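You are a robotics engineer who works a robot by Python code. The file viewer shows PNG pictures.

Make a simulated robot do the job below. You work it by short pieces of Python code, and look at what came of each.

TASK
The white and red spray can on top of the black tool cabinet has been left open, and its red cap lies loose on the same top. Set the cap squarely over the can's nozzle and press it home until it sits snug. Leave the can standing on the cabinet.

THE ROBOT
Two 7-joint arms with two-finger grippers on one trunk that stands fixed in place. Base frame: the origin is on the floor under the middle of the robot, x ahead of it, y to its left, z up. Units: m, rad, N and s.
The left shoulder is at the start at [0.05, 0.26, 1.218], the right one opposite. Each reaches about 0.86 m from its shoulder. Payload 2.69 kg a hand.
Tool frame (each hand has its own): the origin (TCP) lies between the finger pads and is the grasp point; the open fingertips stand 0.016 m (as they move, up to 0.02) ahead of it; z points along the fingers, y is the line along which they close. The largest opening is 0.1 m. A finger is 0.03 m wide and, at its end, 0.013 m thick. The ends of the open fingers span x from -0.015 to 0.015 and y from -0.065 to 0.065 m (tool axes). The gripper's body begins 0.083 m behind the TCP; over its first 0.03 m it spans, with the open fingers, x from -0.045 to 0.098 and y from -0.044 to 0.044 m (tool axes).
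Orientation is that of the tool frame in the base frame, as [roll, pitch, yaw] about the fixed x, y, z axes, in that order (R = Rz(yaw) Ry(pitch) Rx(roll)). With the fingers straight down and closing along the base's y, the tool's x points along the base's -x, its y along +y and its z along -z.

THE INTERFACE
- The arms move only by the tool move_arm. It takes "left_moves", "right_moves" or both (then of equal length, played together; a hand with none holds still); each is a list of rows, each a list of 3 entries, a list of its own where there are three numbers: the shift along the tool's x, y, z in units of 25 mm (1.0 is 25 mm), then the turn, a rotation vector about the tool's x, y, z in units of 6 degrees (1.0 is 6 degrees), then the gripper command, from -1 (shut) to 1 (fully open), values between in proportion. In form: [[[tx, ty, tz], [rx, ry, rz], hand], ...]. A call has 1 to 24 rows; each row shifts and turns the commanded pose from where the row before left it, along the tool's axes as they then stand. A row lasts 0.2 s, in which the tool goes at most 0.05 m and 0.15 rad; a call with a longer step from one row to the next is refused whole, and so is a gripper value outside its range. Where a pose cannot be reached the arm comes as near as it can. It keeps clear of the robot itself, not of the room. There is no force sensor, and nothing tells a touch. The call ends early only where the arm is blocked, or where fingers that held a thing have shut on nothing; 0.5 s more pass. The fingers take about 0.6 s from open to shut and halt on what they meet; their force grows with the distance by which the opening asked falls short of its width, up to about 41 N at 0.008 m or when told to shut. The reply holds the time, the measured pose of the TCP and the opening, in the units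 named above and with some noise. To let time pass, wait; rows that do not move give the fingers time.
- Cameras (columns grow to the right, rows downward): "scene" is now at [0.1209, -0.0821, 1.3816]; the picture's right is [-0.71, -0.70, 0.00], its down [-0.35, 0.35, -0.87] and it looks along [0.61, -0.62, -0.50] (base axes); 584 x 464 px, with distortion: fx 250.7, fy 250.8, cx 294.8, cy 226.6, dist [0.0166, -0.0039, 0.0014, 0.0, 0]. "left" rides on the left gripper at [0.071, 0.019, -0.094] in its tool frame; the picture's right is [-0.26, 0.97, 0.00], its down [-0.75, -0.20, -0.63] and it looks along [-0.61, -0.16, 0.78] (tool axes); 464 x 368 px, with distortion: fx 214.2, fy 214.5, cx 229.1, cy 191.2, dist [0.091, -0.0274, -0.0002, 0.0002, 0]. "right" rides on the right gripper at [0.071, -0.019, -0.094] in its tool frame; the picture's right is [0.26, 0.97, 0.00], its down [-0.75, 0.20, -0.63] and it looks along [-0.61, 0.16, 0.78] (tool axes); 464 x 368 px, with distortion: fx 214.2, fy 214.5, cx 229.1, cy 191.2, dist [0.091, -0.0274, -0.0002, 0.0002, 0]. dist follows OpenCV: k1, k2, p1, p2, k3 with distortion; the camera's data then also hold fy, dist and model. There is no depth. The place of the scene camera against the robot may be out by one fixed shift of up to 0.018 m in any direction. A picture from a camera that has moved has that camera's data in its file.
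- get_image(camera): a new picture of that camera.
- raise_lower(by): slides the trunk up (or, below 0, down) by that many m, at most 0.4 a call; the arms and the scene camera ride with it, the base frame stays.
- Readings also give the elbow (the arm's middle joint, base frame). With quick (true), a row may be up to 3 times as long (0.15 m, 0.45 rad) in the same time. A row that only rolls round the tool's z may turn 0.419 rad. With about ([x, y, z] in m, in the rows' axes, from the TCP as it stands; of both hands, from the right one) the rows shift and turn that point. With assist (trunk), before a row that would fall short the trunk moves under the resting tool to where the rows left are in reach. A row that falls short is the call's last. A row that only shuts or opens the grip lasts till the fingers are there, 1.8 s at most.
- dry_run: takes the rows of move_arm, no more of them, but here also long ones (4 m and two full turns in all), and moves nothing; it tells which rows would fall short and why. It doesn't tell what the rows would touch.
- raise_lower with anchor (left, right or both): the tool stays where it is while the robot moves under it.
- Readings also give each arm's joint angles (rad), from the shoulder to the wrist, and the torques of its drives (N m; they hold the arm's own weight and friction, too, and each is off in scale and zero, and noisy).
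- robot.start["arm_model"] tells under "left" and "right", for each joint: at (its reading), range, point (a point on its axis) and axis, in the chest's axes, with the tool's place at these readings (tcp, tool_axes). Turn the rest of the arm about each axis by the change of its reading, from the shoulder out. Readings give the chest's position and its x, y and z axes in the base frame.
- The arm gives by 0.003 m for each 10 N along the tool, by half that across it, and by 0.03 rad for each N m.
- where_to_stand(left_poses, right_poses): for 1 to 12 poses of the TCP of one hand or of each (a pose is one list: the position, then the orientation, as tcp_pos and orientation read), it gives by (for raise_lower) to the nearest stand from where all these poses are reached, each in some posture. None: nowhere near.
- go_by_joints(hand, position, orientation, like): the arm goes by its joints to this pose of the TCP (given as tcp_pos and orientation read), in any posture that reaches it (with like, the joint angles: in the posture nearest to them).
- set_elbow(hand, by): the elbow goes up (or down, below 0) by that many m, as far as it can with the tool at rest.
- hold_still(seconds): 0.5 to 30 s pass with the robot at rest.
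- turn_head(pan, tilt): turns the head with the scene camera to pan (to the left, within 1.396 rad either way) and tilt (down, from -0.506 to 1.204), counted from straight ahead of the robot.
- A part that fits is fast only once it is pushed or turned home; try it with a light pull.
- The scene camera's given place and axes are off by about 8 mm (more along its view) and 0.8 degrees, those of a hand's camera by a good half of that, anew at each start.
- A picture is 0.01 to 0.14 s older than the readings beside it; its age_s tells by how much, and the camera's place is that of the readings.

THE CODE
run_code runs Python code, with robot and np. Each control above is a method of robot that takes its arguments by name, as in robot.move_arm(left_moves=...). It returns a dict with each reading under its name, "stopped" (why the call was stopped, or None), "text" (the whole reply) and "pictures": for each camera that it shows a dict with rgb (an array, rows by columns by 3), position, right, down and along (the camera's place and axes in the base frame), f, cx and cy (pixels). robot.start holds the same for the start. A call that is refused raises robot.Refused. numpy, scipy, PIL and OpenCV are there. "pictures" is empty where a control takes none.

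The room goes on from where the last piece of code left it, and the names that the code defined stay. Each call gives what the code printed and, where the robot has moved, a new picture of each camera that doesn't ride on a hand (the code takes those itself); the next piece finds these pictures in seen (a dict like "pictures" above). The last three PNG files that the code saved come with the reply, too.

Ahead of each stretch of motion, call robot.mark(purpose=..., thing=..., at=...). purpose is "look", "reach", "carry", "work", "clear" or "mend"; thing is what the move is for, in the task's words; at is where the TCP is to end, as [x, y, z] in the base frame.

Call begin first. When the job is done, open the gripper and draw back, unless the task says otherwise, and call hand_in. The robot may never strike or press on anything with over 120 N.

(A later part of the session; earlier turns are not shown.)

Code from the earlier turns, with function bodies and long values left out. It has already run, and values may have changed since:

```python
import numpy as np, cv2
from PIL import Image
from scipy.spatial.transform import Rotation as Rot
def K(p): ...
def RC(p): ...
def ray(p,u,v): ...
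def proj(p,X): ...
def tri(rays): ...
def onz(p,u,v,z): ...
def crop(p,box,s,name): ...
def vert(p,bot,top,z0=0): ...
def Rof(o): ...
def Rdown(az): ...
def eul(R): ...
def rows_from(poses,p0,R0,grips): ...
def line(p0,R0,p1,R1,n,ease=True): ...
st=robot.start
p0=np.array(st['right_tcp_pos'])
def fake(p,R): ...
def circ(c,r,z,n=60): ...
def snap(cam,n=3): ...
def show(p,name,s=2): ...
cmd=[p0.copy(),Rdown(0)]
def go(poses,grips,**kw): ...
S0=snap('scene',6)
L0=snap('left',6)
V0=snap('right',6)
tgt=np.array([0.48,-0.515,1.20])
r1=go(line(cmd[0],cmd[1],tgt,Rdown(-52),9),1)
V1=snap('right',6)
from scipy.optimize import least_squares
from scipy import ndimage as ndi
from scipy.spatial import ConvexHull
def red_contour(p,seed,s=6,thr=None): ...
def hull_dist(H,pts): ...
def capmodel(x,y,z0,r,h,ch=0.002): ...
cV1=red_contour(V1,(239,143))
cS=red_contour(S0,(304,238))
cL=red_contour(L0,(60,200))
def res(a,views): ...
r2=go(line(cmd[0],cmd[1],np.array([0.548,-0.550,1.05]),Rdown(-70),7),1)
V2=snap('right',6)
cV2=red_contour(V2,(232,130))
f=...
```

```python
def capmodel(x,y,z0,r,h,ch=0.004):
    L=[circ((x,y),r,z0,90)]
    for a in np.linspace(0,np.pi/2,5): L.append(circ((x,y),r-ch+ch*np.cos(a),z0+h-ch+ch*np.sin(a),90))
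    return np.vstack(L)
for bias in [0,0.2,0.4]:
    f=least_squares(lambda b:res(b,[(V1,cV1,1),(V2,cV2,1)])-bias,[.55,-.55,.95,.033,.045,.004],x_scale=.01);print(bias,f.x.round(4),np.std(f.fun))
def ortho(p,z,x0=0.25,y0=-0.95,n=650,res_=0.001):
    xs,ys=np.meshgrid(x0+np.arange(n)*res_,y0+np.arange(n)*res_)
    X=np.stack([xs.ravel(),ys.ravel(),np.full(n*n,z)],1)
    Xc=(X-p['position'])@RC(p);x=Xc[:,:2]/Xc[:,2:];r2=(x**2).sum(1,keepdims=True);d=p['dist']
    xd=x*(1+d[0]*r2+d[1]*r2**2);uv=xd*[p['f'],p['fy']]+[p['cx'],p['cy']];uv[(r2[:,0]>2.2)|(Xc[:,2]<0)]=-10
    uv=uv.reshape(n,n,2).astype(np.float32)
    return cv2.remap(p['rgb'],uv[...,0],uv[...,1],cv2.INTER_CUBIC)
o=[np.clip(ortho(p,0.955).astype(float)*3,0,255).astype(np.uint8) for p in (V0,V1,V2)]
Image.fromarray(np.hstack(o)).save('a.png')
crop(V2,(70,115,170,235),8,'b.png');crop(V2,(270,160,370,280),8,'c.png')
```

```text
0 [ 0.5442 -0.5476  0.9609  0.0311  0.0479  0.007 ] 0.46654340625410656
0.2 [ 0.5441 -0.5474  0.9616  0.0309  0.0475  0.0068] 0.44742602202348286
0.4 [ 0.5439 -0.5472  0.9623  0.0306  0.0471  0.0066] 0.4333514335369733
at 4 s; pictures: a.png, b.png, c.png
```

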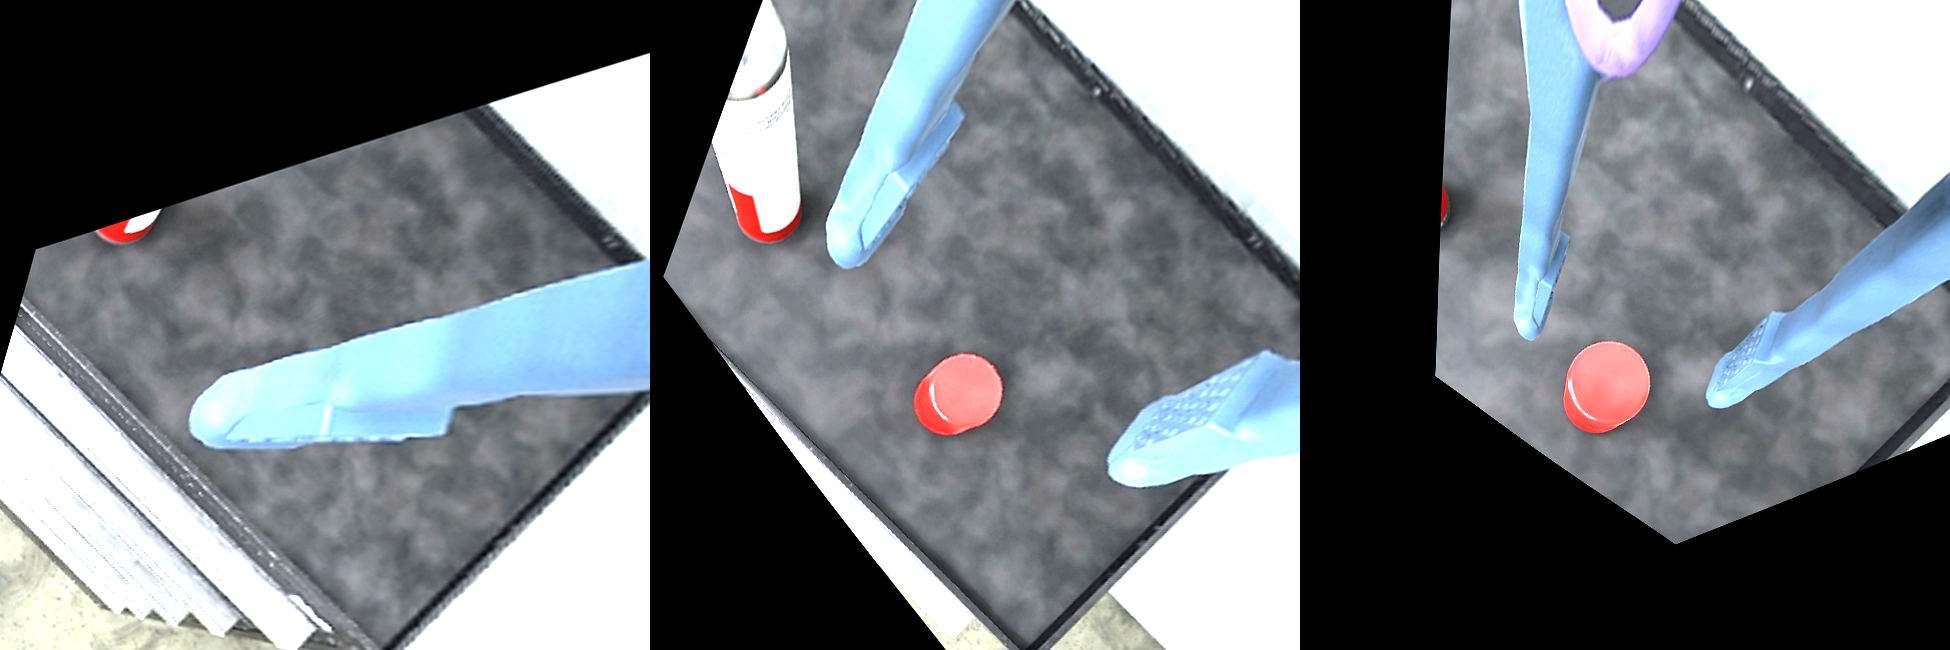

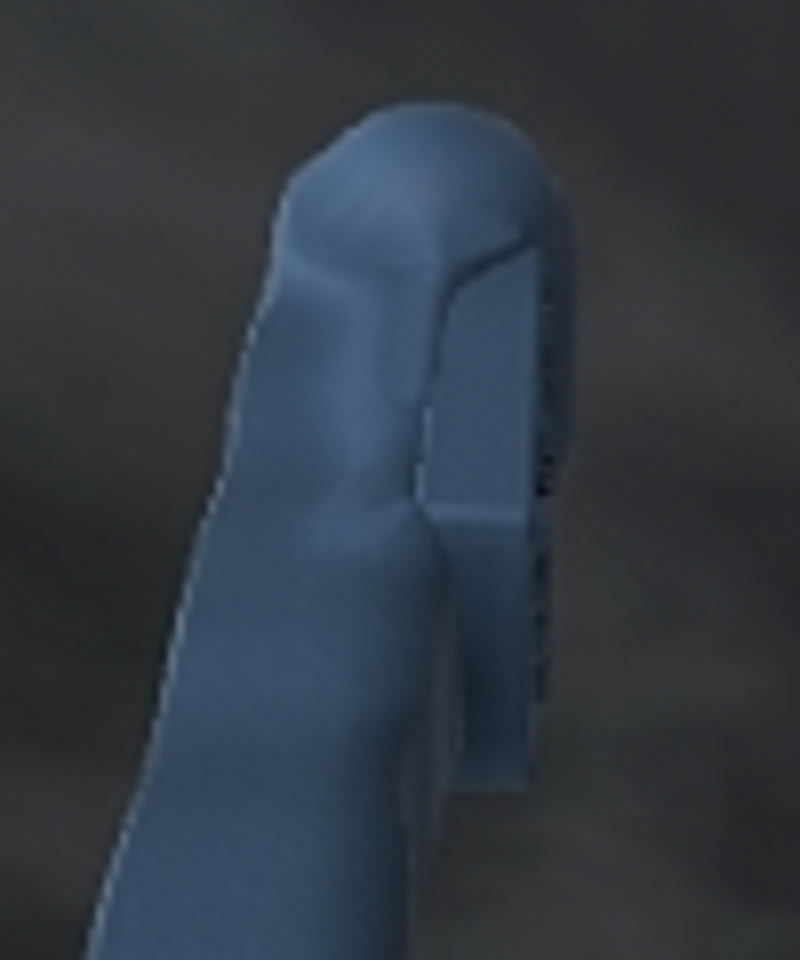

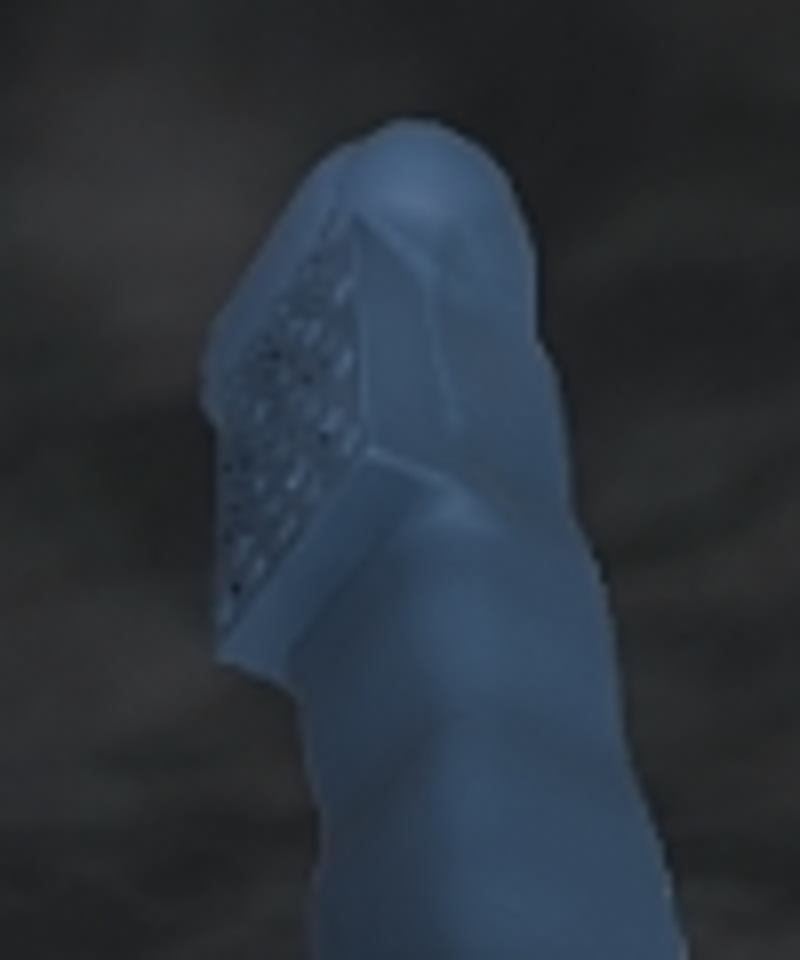

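```python
camT0=np.array([0.071,-0.019,-0.094])
def toolpose(p):
    R=RC(p)@camR0.T; return p['position']-R@camT1,R
# given mount from readings
Ts=[];Rs=[]
for r,p in [(st,V0),(r1,V1),(r2,V2)]:
    R=Rof(r['right_orientation']);Ts.append(R.T@(p['position']-r['right_tcp_pos']));Rs.append(R.T@RC(p))
print(np.round(Ts,4));camR0=Rot.from_matrix(np.array(Rs)).mean().as_matrix();camT1=np.mean(Ts,0)
print([Rot.from_matrix(R@camR0.T).as_rotvec().round(4) for R in Rs]);print(camR0.round(3))
def matmask(o):
    f=o.astype(float);m=(f.max(2)<85)&(f.min(2)>15)&(f.max(2)-f.min(2)<14)
    return ndi.binary_erosion(m,iterations=8)
def bp(o,m):
    g=o.astype(np.float32).mean(2);w=m.astype(np.float32)
    a=ndi.gaussian_filter(g*w,2)/(ndi.gaussian_filter(w,2)+1e-6);b=ndi.gaussian_filter(g*w,10)/(ndi.gaussian_filter(w,10)+1e-6)
    return ((a-b)*w).astype(np.float32)
# top outline
c_fl=onz(V1,436,62,0.965);c_bl=onz(V2,412,290,0.965);c_br=onz(V1,27,238,0.965);c_fr=c_fl+c_br-c_bl
print(c_fl,c_bl,c_br,c_fr)
X0,Y0,N=0.1,-1.15,900
poly=np.zeros((N,N),np.uint8);cv2.fillPoly(poly,[((np.array([c_fl,c_bl,c_br,c_fr])[:,:2]-[X0,Y0])*1000).astype(np.int32)],1)
poly=ndi.binary_erosion(poly>0,iterations=22)
def matches(A,B,z=0.958,h=22,sr=10):
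    oa,ob=ortho(A,z,X0,Y0,N),ortho(B,z,X0,Y0,N);ma,mb=matmask(oa)&poly,matmask(ob)&poly;ga,gb=bp(oa,ma),bp(ob,mb);out=[]
    for y in range(h+sr,N-h-sr,16):
        for x in range(h+sr,N-h-sr,16):
            if not(ma[y-h:y+h+1,x-h:x+h+1].all() and mb[y-h-3:y+h+4,x-h-3:x+h+4].all()): continue
            c=cv2.matchTemplate(gb[y-h-sr:y+h+sr+1,x-h-sr:x+h+sr+1],ga[y-h:y+h+1,x-h:x+h+1],cv2.TM_CCOEFF_NORMED)
            j,i=np.unravel_index(c.argmax(),c.shape)
            if c.max()<.85 or min(i,j)==0 or max(i,j)==2*sr: continue
            dx=i-sr+.5*(c[j,i-1]-c[j,i+1])/(c[j,i-1]-2*c[j,i]+c[j,i+1]);dy=j-sr+.5*(c[j-1,i]-c[j+1,i])/(c[j-1,i]-2*c[j,i]+c[j+1,i])
            out.append(np.r_[proj(A,[X0+x/1e3,Y0+y/1e3,z])[0],proj(B,[X0+(x+dx)/1e3,Y0+(y+dy)/1e3,z])[0]])
    return np.array(out)
def nrm(p,uv):
    x=cv2.undistortPointsIter(np.ascontiguousarray(uv,float).reshape(-1,1,2),K(p),np.array(p['dist']),None,None,(3,100,1e-9))[:,0];return np.c_[x,np.ones(len(x))]
def onzs(p,uv,z):
    d=nrm(p,uv)@RC(p).T;return p['position']+d*((z-p['position'][2])/d[:,2:])
def adj(p,m,e=np.zeros(6)):
    t,R=toolpose(p);t=t+e[:3];R=Rot.from_rotvec(e[3:]).as_matrix()@R
    c=dict(p);c['position']=t+R@(camT1+m[:3]);M=R@Rot.from_rotvec(m[3:6]).as_matrix()@camR0
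    c['right'],c['down'],c['along']=M.T;return c
def toolcam(m):
    c=dict(V0);c['position']=camT1+m[:3];M=Rot.from_rotvec(m[3:6]).as_matrix()@camR0
    c['right'],c['down'],c['along']=M.T;return c
VS=[V0,V1,V2];MM={(i,j):matches(VS[i],VS[j]) for i,j in [(0,1),(1,2),(0,2)]};print({k:len(v) for k,v in MM.items()})
padpx=np.array([(315.5,216.0),(296.6,241.75),(313.9,186.4),(135.75,179.1),(135.5,213.25),(136.6,144.9)])
def padpts(a):
    w,yh,zh,yt,zt=a;return np.array([(w,yh,zh),(-w,yh,zh),(w,yt,zt),(w,-yh,zh),(-w,-yh,zh),(w,-yt,zt)])
def F(a,usepad):
    m=a[:6];cap=a[6:12];pad=a[12:17];E=a[17:].reshape(-1,6);C=[adj(p,m,e) for p,e in zip(VS,E)];out=[]
    for (i,j),M in MM.items(): out.append((proj(C[i],onzs(C[j],M[:,2:],cap[2]))-M[:,:2]).ravel()/0.4)
    out.append((res(cap,[(C[1],cV1,1),(C[2],cV2,1)])-.15)/0.5)
    out.append(usepad*(proj(toolcam(m),padpts(pad))-padpx).ravel()/0.5)
    out+= [m[:3]/.003,m[3:]/.006,(E[:,:3]/.0005).ravel(),(E[:,3:]/.0015).ravel()]
    return np.concatenate(out)
for up in [1e-3,1]:
    a0=np.r_[np.zeros(6),.545,-.548,.958,.032,.046,.004,.013,.046,-.012,.05,.01,np.zeros(18)]
    f=least_squares(F,a0,args=(up,),x_scale=.001,loss='soft_l1');sd=np.sqrt(np.diag(np.linalg.inv(f.jac.T@f.jac)))
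    print('mount',f.x[:6].round(4),sd[:6].round(4));print('cap',f.x[6:12].round(4),sd[6:12].round(4));print('pad',f.x[12:17].round(4));print(f.x[17:].reshape(-1,6).round(4),np.std(f.fun))
```

```text
[[ 0.0702 -0.0204 -0.0932]
 [ 0.0715 -0.0184 -0.093 ]
 [ 0.0698 -0.0189 -0.0943]]
[array([ 0.0016, -0.0003,  0.0006]), array([ 0.0005, -0.0006,  0.0003]), array([-0.002 ,  0.0009, -0.0009])]
[[ 0.257 -0.751 -0.608]
 [ 0.966  0.2    0.161]
 [ 0.001 -0.629  0.778]]
[ 0.62203928 -0.29793349  0.965     ] [ 0.93931037 -0.61037212  0.965     ] [ 0.46718079 -1.07388085  0.965     ] [ 0.14990971 -0.76144222  0.965     ]
{(0, 1): 166, (1, 2): 127, (0, 2): 89}
mount [-0.0006 -0.0009  0.      0.0038  0.0045  0.003 ] [0.0017 0.0014 0.003  0.0015 0.0021 0.0058]
cap [ 0.5433 -0.5492  0.958   0.0318  0.0475  0.0077] [0.0016 0.0019 0.0032 0.0002 0.0017 0.0023]
pad [ 0.0092  0.0419 -0.02    0.0506  0.0076]
[[-0.0001  0.0001 -0.0003  0.0005  0.002  -0.0008]
 [ 0.0003 -0.0008  0.0011  0.0001  0.0001  0.0005]
 [-0.0002  0.0005 -0.0002 -0.0024  0.0002  0.0001]] 0.35123321278634606
mount [ 0.0011  0.0018 -0.      0.0039  0.0034 -0.0015] [0.0013 0.0005 0.003  0.0014 0.0019 0.0029]
cap [ 0.5456 -0.5465  0.9558  0.032   0.0478  0.0078] [0.0011 0.0011 0.0034 0.0002 0.0017 0.0024]
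pad [ 0.0102  0.0418 -0.0193  0.0498  0.0072]
[[ 0.0001 -0.     -0.     -0.0001  0.0017 -0.0008]
 [ 0.0002 -0.0008  0.0012  0.0001 -0.      0.0005]
 [-0.0004  0.001  -0.0011 -0.0018  0.      0.0002]] 0.36778469499234445
at 4 s; pictures: none, as the robot has not moved
```

```python
A2=f.x.copy()
for p in VS:
    t,R=toolpose(p);print(t.round(4),R[:,2].round(4))
robot.mark(purpose='reach',thing='red cap',at=[0.546,-0.5465,0.984])
g=np.array([0.546,-0.5465,0.984])
ps=line(cmd[0],cmd[1],g,Rdown(-70),5)
r3=go(ps+[ps[-1]]*2,[1,1,1,.9,.8,.8,0.05])
V3=snap('right',6);S3=snap('scene',6);show(V3,'a.png');crop(S3,(270,180,420,270),8,'b.png')
```

```text
[ 0.274  -0.3515  1.3041] [ 3.e-04 -1.e-03 -1.e+00]
[ 0.4803 -0.5138  1.1969] [ 0.0012 -0.0049 -1.    ]
[ 0.5479 -0.5521  1.0512] [-4.0e-04 -3.5e-03 -1.0e+00]
stopped None cmd [ 0.546  -0.5465  0.984 ] meas [0.5458, -0.5474, 0.9839] rot err [-0.0018  0.0021 -0.0009] w 0.0692
 q [-1.021, 2.339, 0.318, 1.114, -0.778, 1.091, -2.059] tau [14.42, 5.93, 2.91, -5.42, 0.19, -0.17, 0.06] elbow [0.2592, -0.4951, 1.3237] chest [0.0004, -0.0001, 1.2167]
at 6 s; pictures: scene, a.png, b.png
```

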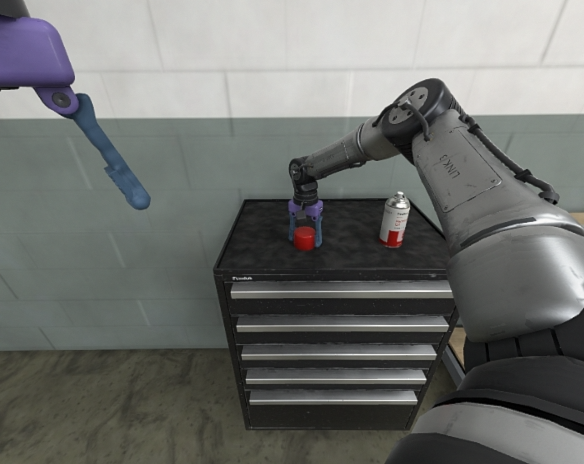

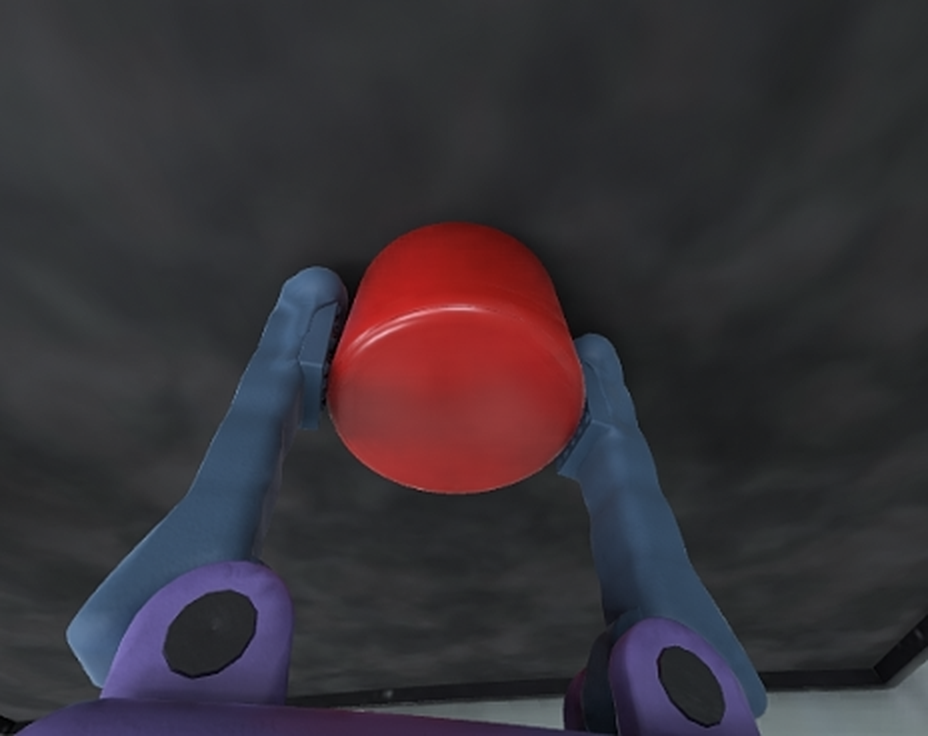

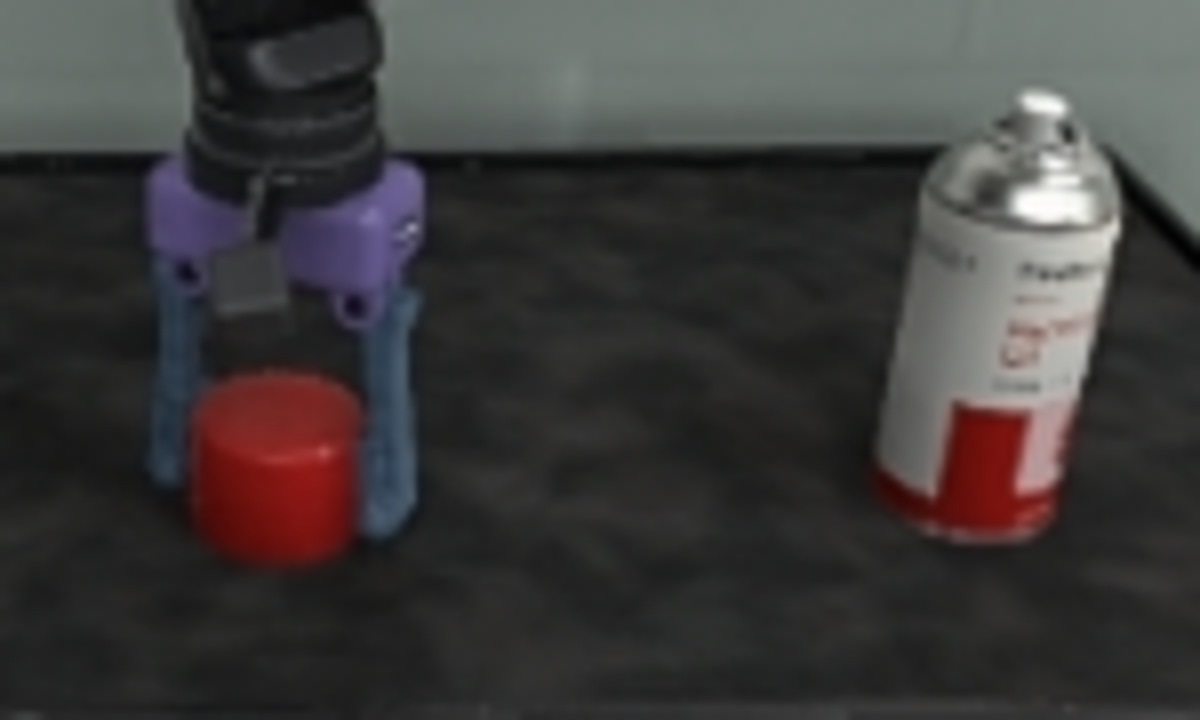

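```python
m=A2[:6];E=A2[17:].reshape(-1,6);C=[adj(p,m,e) for p,e in zip(VS,E)];zt=A2[8]
def px(l,box,s=8): return np.array(l,float)/s-0.5+box[:2]
sil=px([(0,228),(200,152),(340,92),(670,415),(500,545),(240,755),(430,65),(560,105),(660,195),(715,300),(712,370)],np.array([0,80]))
lab=px([(0,413),(100,480),(200,575),(255,680),(240,740)],np.array([0,80]))
def fc(a):
    M=np.vstack([circ(a[:2],a[2],zt,90),circ(a[:2],a[2],a[3],90)])
    return np.r_[hull_dist(proj(C[1],M),sil),np.linalg.norm(onzs(C[1],lab,a[3])[:,:2]-a[:2],axis=1)*700-a[2]*700]
g=least_squares(fc,[.37,-.74,.033,1.08],x_scale=.01);print(g.x.round(4),g.fun.round(2));can=g.x
# scene: heights relative to the base
b=np.array([280,180]);base=px([(800,500),(840,533),(900,543),(950,537),(975,515)],b)
g=least_squares(lambda a:np.linalg.norm(onzs(S0,base,0.96)[:,:2]-a,axis=1)-.033,[.37,-.75]);print(g.x);cs=g.x
for nm,uv,dr in [('nozzle top',(962,100),0),('rim near',(945,229),.033)]:
    o,d=ray(S0,*px([uv],b)[0]);t=(np.linalg.norm(cs-o[:2])-dr)/np.linalg.norm(d[:2]);print(nm,(o+t*d).round(4),(o+t*d)[2]-.96)
cV3=red_contour(V3,(228,180))
C3=adj(V3,m)
g=least_squares(lambda b:res([b[0],b[1],b[2],.032,b[3],b[4]],[(C3,cV3,1)])-.15,[.546,-.547,.956,.047,.005],x_scale=.01,loss='soft_l1');print(g.x.round(4),np.std(g.fun),toolpose(V3)[0])
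tiles=[]
for az in [-70,-85,-100]:
    row=[]
    for p in [(0.50,-0.60,1.13),(0.45,-0.65,1.175),(0.41,-0.70,1.18),(can[0],can[1],1.17)]:
        c=fake(p,Rdown(az));im=V3['rgb'].copy()
        for r_,z in [(.033,zt),(.033,can[3]),(.008,can[3]+.04)]:
            for u in proj(c,circ(can[:2],r_,z)):
                if abs(u).max()<2000: cv2.circle(im,tuple(int(a) for a in u),1,(255,255,0),-1)
        row.append(im)
    tiles.append(np.hstack(row))
Image.fromarray(np.vstack(tiles)).save('a.png')
```

```text
[ 0.3681 -0.7388  0.0326  1.0815] [ 0.14 -0.48 -0.12 -0.3  -0.32  0.76  0.46  0.5  -0.23 -0.36 -0.25  0.16
 -0.22 -0.1   0.29 -0.03]
[ 0.36717714 -0.7454547 ]
nozzle top [ 0.3694 -0.7446  1.1212] 0.16120377893150772
rim near [ 0.3545 -0.715   1.0874] 0.12738880278316866
[ 0.5456 -0.546   0.9574  0.0471  0.0073] 0.3139415339837971 [ 0.54576865 -0.54718714  0.98593224]
at 6 s; pictures: a.png
```

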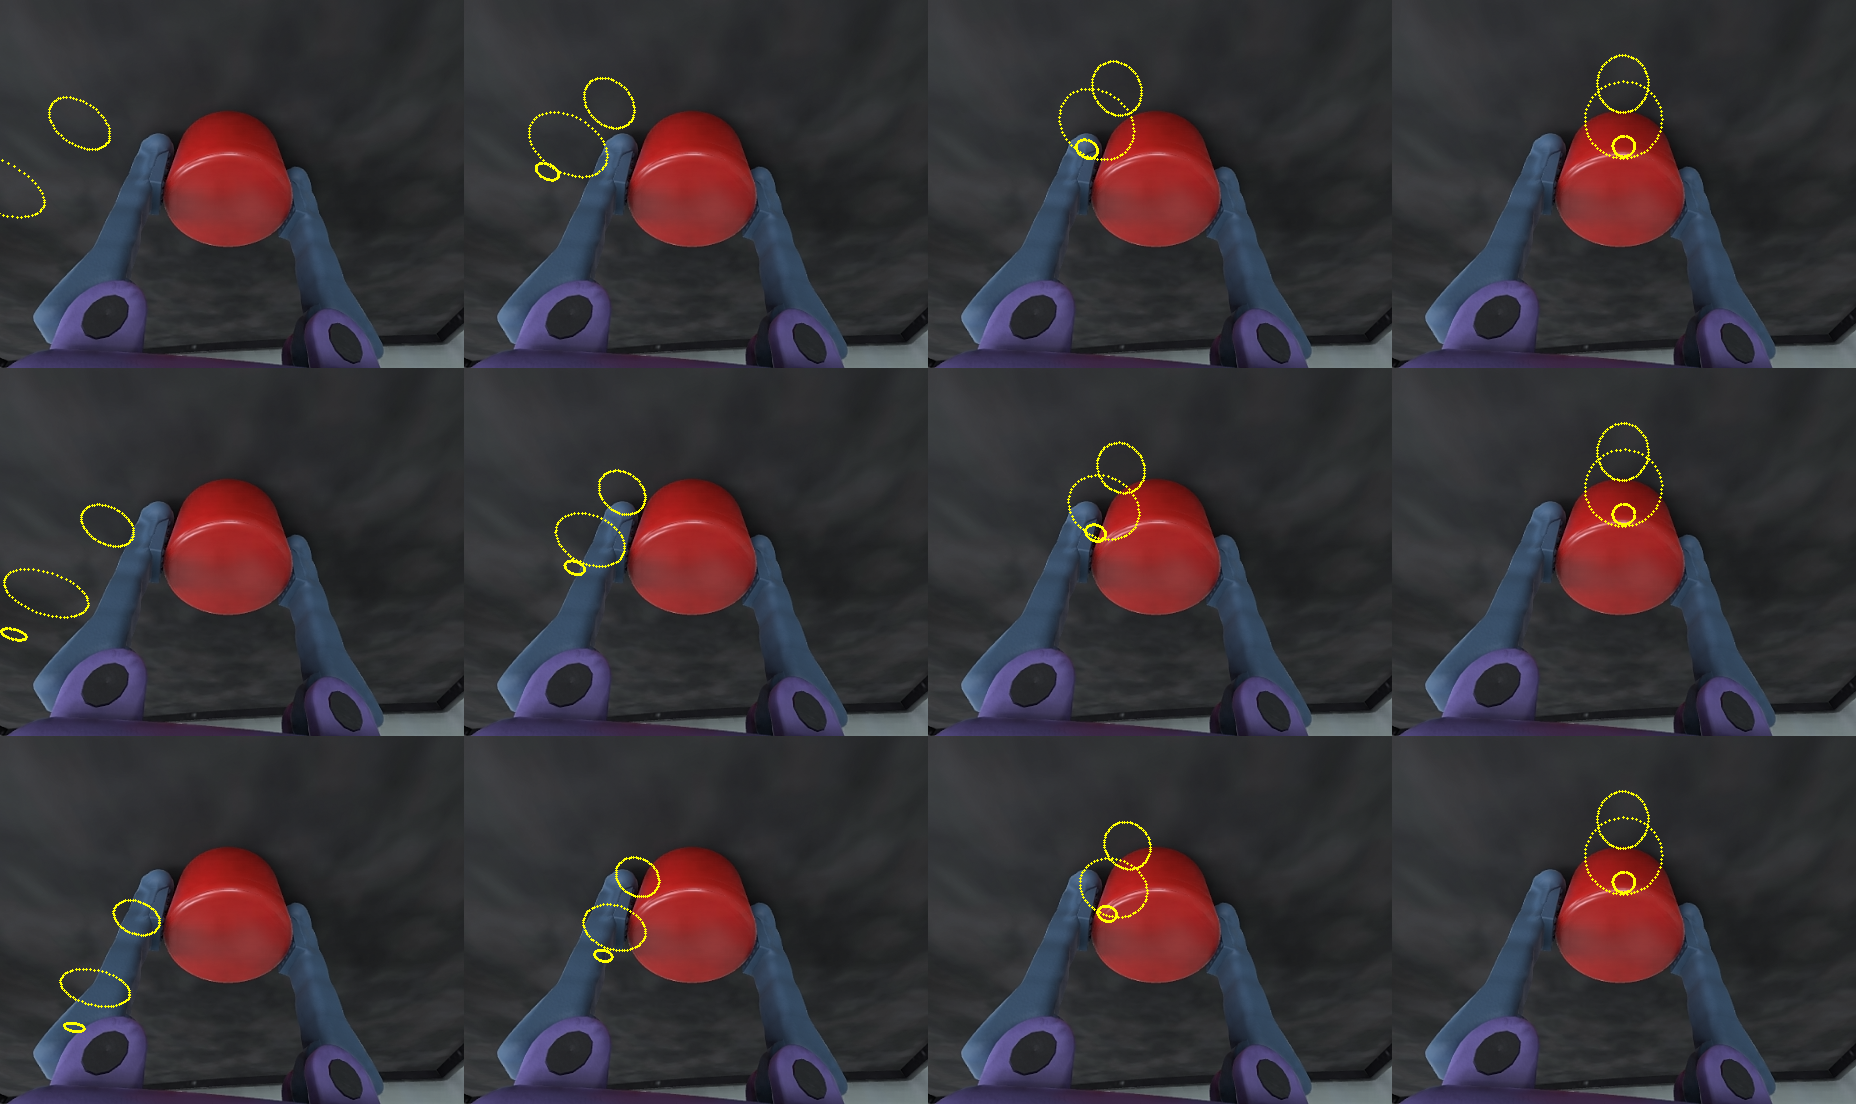

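```python
from math import comb
def bez(Ps,Ra,Rb,n):
    Ps=np.array(Ps,float);k=len(Ps)-1;w=Rot.from_matrix(Ra.T@Rb).as_rotvec();out=[]
    for i in range(1,n+1):
        s=i/n;s=0.5*s+0.5*(3*s*s-2*s**3)
        out.append((sum(comb(k,j)*s**j*(1-s)**(k-j)*Ps[j] for j in range(k+1)),Ra@Rot.from_rotvec(w*s).as_matrix()))
    return out
G=0.05
robot.mark(purpose='carry',thing='red cap',at=[0.368,-0.739,1.112])
r4=go(bez([cmd[0],cmd[0]+[0,0,.125],(0.455,-0.645,1.165)],cmd[1],Rdown(-70),8),G)
V4=snap('right',6);S4=snap('scene',6);show(V4,'a.png');crop(V4,(30,60,190,220),6,'b.png');crop(S4,(290,140,440,260),8,'c.png')
```

```text
stopped stopped in row 8 (right hand): the held thing left the tool; the commanded pose is now the measured one cmd [ 0.455 -0.645  1.165] meas [0.4692, -0.63, 1.1534] rot err [-0.0011  0.0002  0.0011] w 0.053
 q [-0.532, 2.206, 0.171, 1.089, -0.883, 1.468, -2.21] tau [10.3, 13.34, 3.93, -5.51, 0.23, -0.11, 0.11] elbow [0.1706, -0.5252, 1.3817] chest [0.0008, -0.0, 1.2167]
at 12 s; pictures: scene, a.png, b.png, c.png
```

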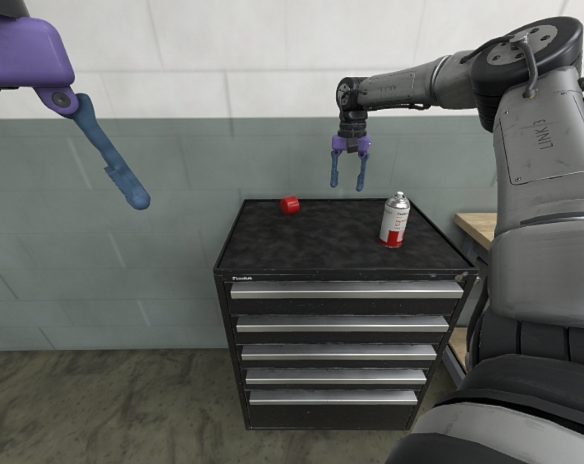

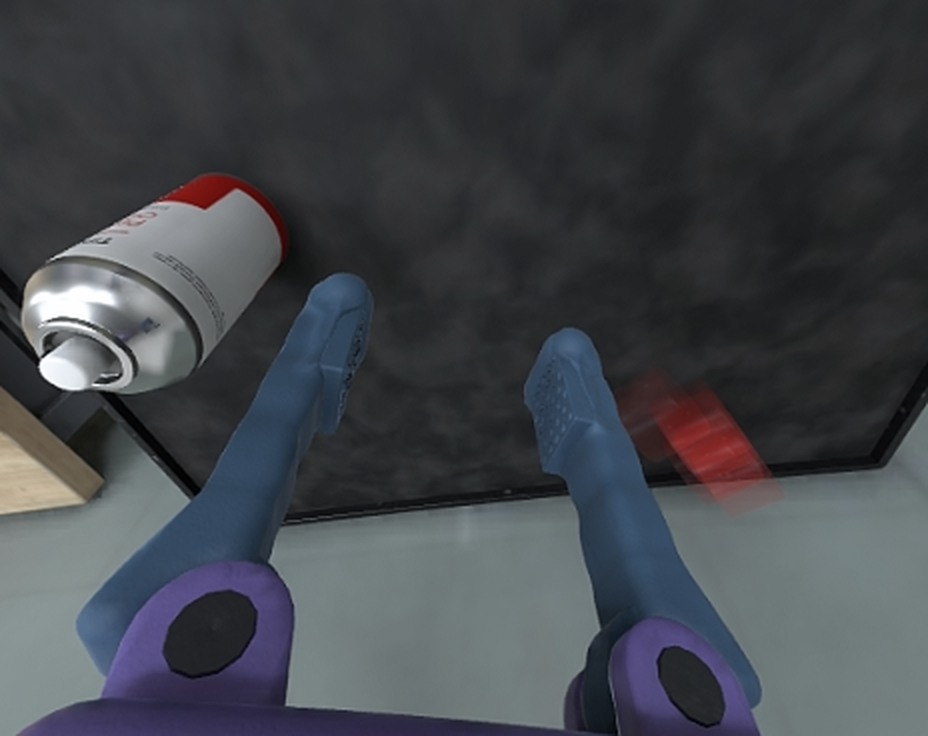

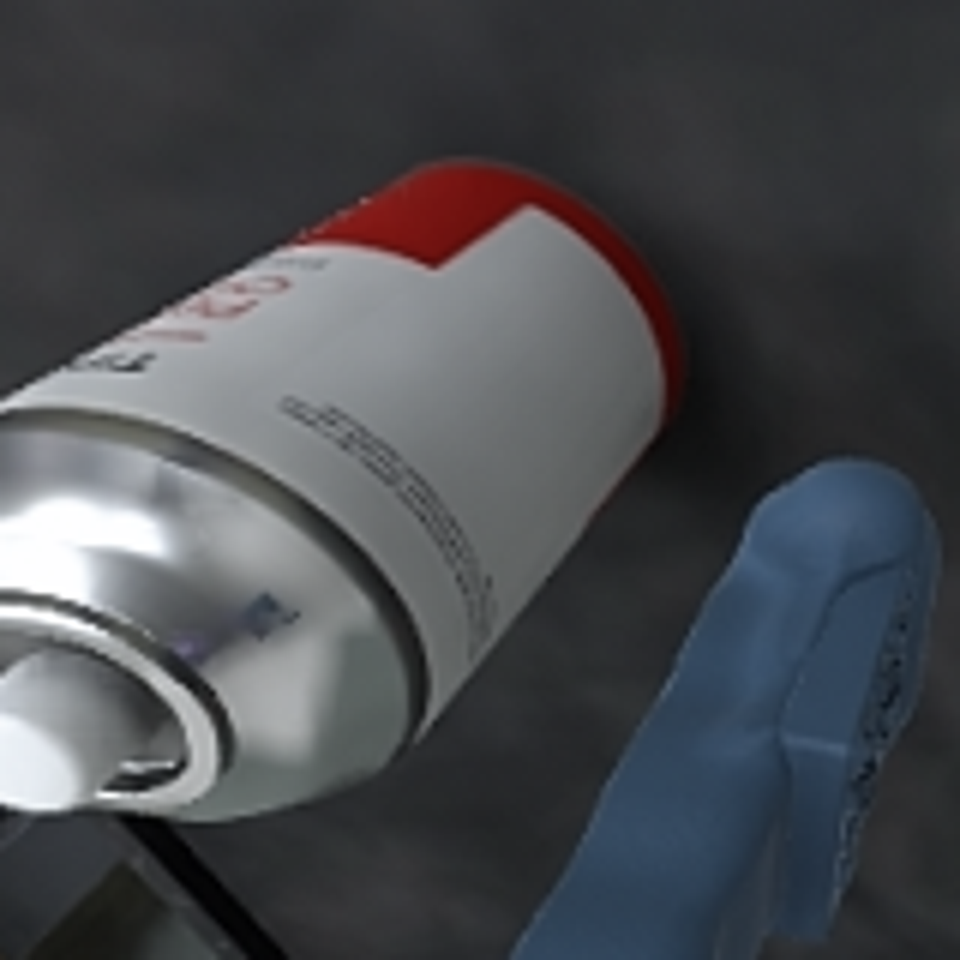

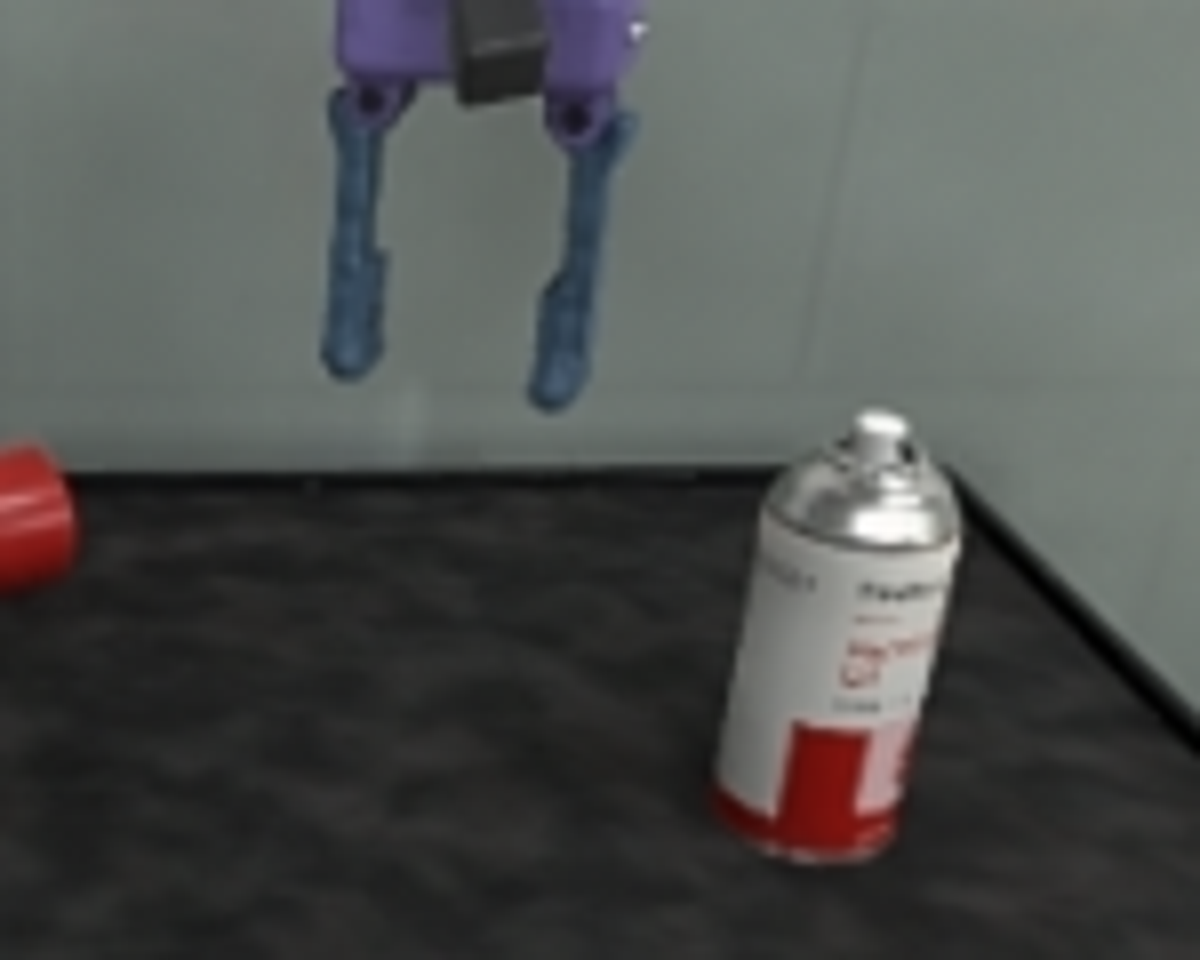

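```python
print(r4['text'])
cmd[0]=np.array(r4['right_tcp_pos']);cmd[1]=Rof(r4['right_orientation'])
def cen(p):
    im=p['rgb'].astype(float);red=im[...,0]-0.5*(im[...,1]+im[...,2]);lab,n=ndi.label((red>35)&(im[...,1]<90))
    return [(np.round(ndi.center_of_mass(lab==i)[::-1],1).tolist(),int((lab==i).sum())) for i in range(1,n+1) if (lab==i).sum()>60]
for i in range(5):
    r=robot.get_image(camera='right');print(cen(r['pictures']['right']),r['taken'])
V5=snap('right',4);S5=snap('scene',4);L5=snap('left',4)
show(V5,'a.png');crop(S5,(235,170,345,250),8,'b.png');show(L5,'c.png')
```

```text
time_s: 8.3
left_tcp_pos: [0.3712, -0.0686, 1.2958]
left_orientation: [3.141, 0.0, -3.141]
left_width: 0.0999
left_joint angles: [2.072, -0.044, -1.278, 1.314, -1.122, 1.925, -1.627]
left_joint torques: [14.37, 4.02, 6.14, -2.32, -0.06, 0.05, -0.07]
left_elbow: [0.3393, 0.2306, 1.3816]
right_tcp_pos: [0.4692, -0.63, 1.1534]
right_orientation: [-3.141, 0.001, 1.921]
right_width: 0.053
right_joint angles: [-0.532, 2.206, 0.171, 1.089, -0.883, 1.468, -2.21]
right_joint torques: [10.3, 13.34, 3.93, -5.51, 0.23, -0.11, 0.11]
right_elbow: [0.1706, -0.5252, 1.3817]
right joints allow a turn about the tool's z of: [5.411, -0.873]
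trunk travel left (down, up): [-0.276, 0.047]
chest position: [0.0008, -0.0, 1.2167]
chest axes: [[1.0, 0.0, -0.0004], [0.0, 1.0, -0.0001], [0.0004, 0.0001, 1.0]]
head pan, tilt: [-0.792, 0.52]
stopped in row 8 (right hand): the held thing left the tool; the commanded pose is now the measured one
[([109.5, 97.1], 538), ([347.4, 211.1], 1360)] 
[([109.4, 97.2], 537), ([347.4, 211.0], 1363)] 
[([109.6, 97.2], 544), ([347.4, 211.1], 1355)] 
[([109.5, 97.2], 539), ([347.4, 211.1], 1362)] 
[([110.1, 97.3], 546), ([347.5, 211.1], 1341)]
at 12 s; pictures: a.png, b.png, c.png
```

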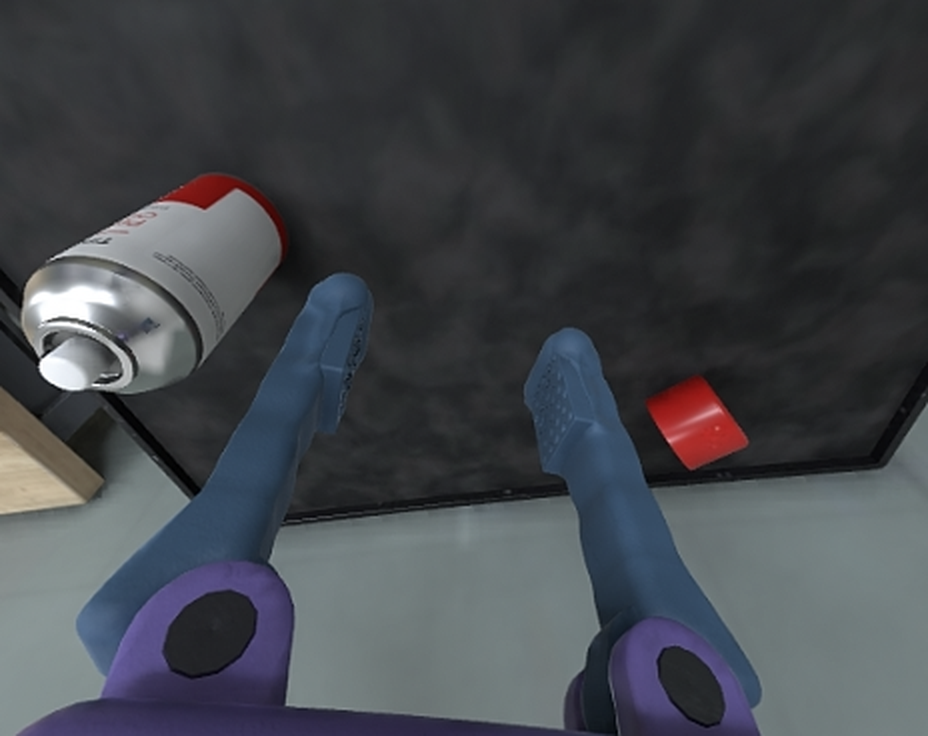

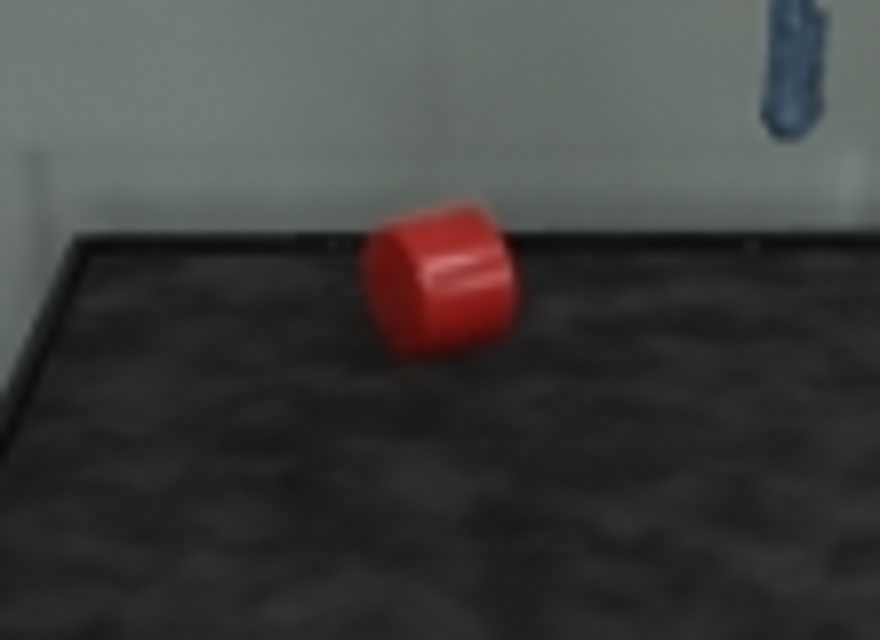

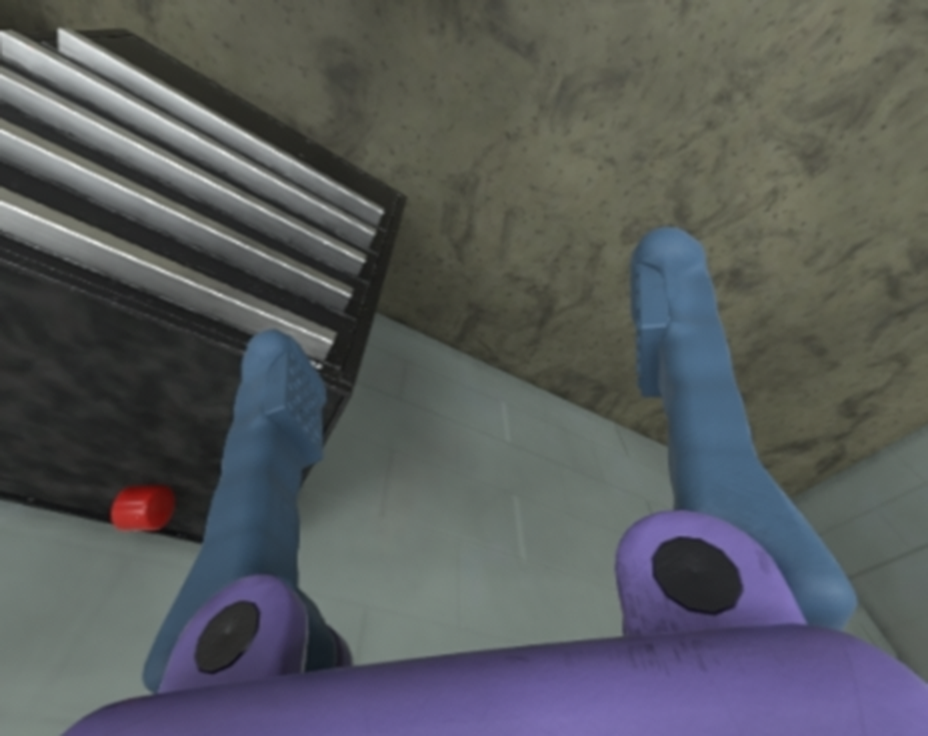

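```python
def capM(c,ax,r=.032,h=.047,ch=.006):
    # c centre, ax points from the open end to the closed top
    M=capmodel(0,0,-h/2,r,h,ch);ax=np.array(ax,float);ax/=np.linalg.norm(ax)
    R=Rot.align_vectors([ax],[[0,0,1.]])[0].as_matrix();return M@R.T+c
def azv(a,el=0): a=np.radians(a);el=np.radians(el);return np.array([np.cos(a)*np.cos(el),np.sin(a)*np.cos(el),np.sin(el)])
def red_contour2(p,seed,n=120):
    im=p['rgb'].astype(np.float32); red=im[...,0]-0.5*(im[...,1]+im[...,2])
    lab,_=ndi.label(red>25); m=lab==lab[int(seed[1]),int(seed[0])]; m=ndi.binary_fill_holes(m)
    cy,cx=ndi.center_of_mass(m); pts=[]
    for a in np.linspace(0,2*np.pi,n,endpoint=False):
        t=np.arange(0,200,0.1);xs=cx+t*np.cos(a);ys=cy+t*np.sin(a)
        mm=ndi.map_coordinates(m.astype(float),[ys,xs],order=1);i=np.argmax(mm<.5)
        v=ndi.map_coordinates(red,[ys,xs],order=1)
        if i<35: continue
        hi=v[i-30];lo=v[i+20];seg=v[i-30:i+20]
        if hi-lo<20: continue
        j=np.where(seg>(hi+lo)/2)[0].max()+i-30
        pts.append((xs[j],ys[j]))
    return np.array(pts)
C5=adj(V5,m);c5=red_contour2(V5,(347,211));cs5=red_contour2(S5,(290,205));cl5=red_contour2(L5,(71,254))
for nm,p,c,zz in [('V',C5,c5,zt),('S',S5,cs5,.96),('L',L5,cl5,.95)]:
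  for a0 in [75,-105]:
    g=least_squares(lambda a:hull_dist(proj(p,capM([a[0],a[1],zz+.032],azv(a[2]),a[3],a[4])),c)-.15,[.73,-.67,a0,.032,.047],x_scale=[.01,.01,5,.01,.01]);print(nm,g.x.round(4),np.std(g.fun).round(3))
crop(V5,(310,175,390,245),12,'a.png');crop(L5,(40,230,100,280),14,'b.png');crop(V3,(130,100,330,260),6,'c.png')
```

```text
V [ 7.31400e-01 -6.62700e-01  7.61261e+01  3.17000e-02  4.57000e-02] 0.12
V [ 7.312000e-01 -6.635000e-01 -1.047694e+02  3.170000e-02  4.630000e-02] 0.253
S [ 7.27800e-01 -6.67600e-01  7.68176e+01  3.00000e-02  4.64000e-02] 0.118
S [ 7.271000e-01 -6.704000e-01 -1.030151e+02  3.000000e-02  4.670000e-02] 0.124
L [ 7.32300e-01 -6.56200e-01  7.61333e+01  3.11000e-02  4.81000e-02] 0.155
L [ 7.315000e-01 -6.594000e-01 -1.041489e+02  3.110000e-02  4.830000e-02] 0.138
at 12 s; pictures: a.png, b.png, c.png
```

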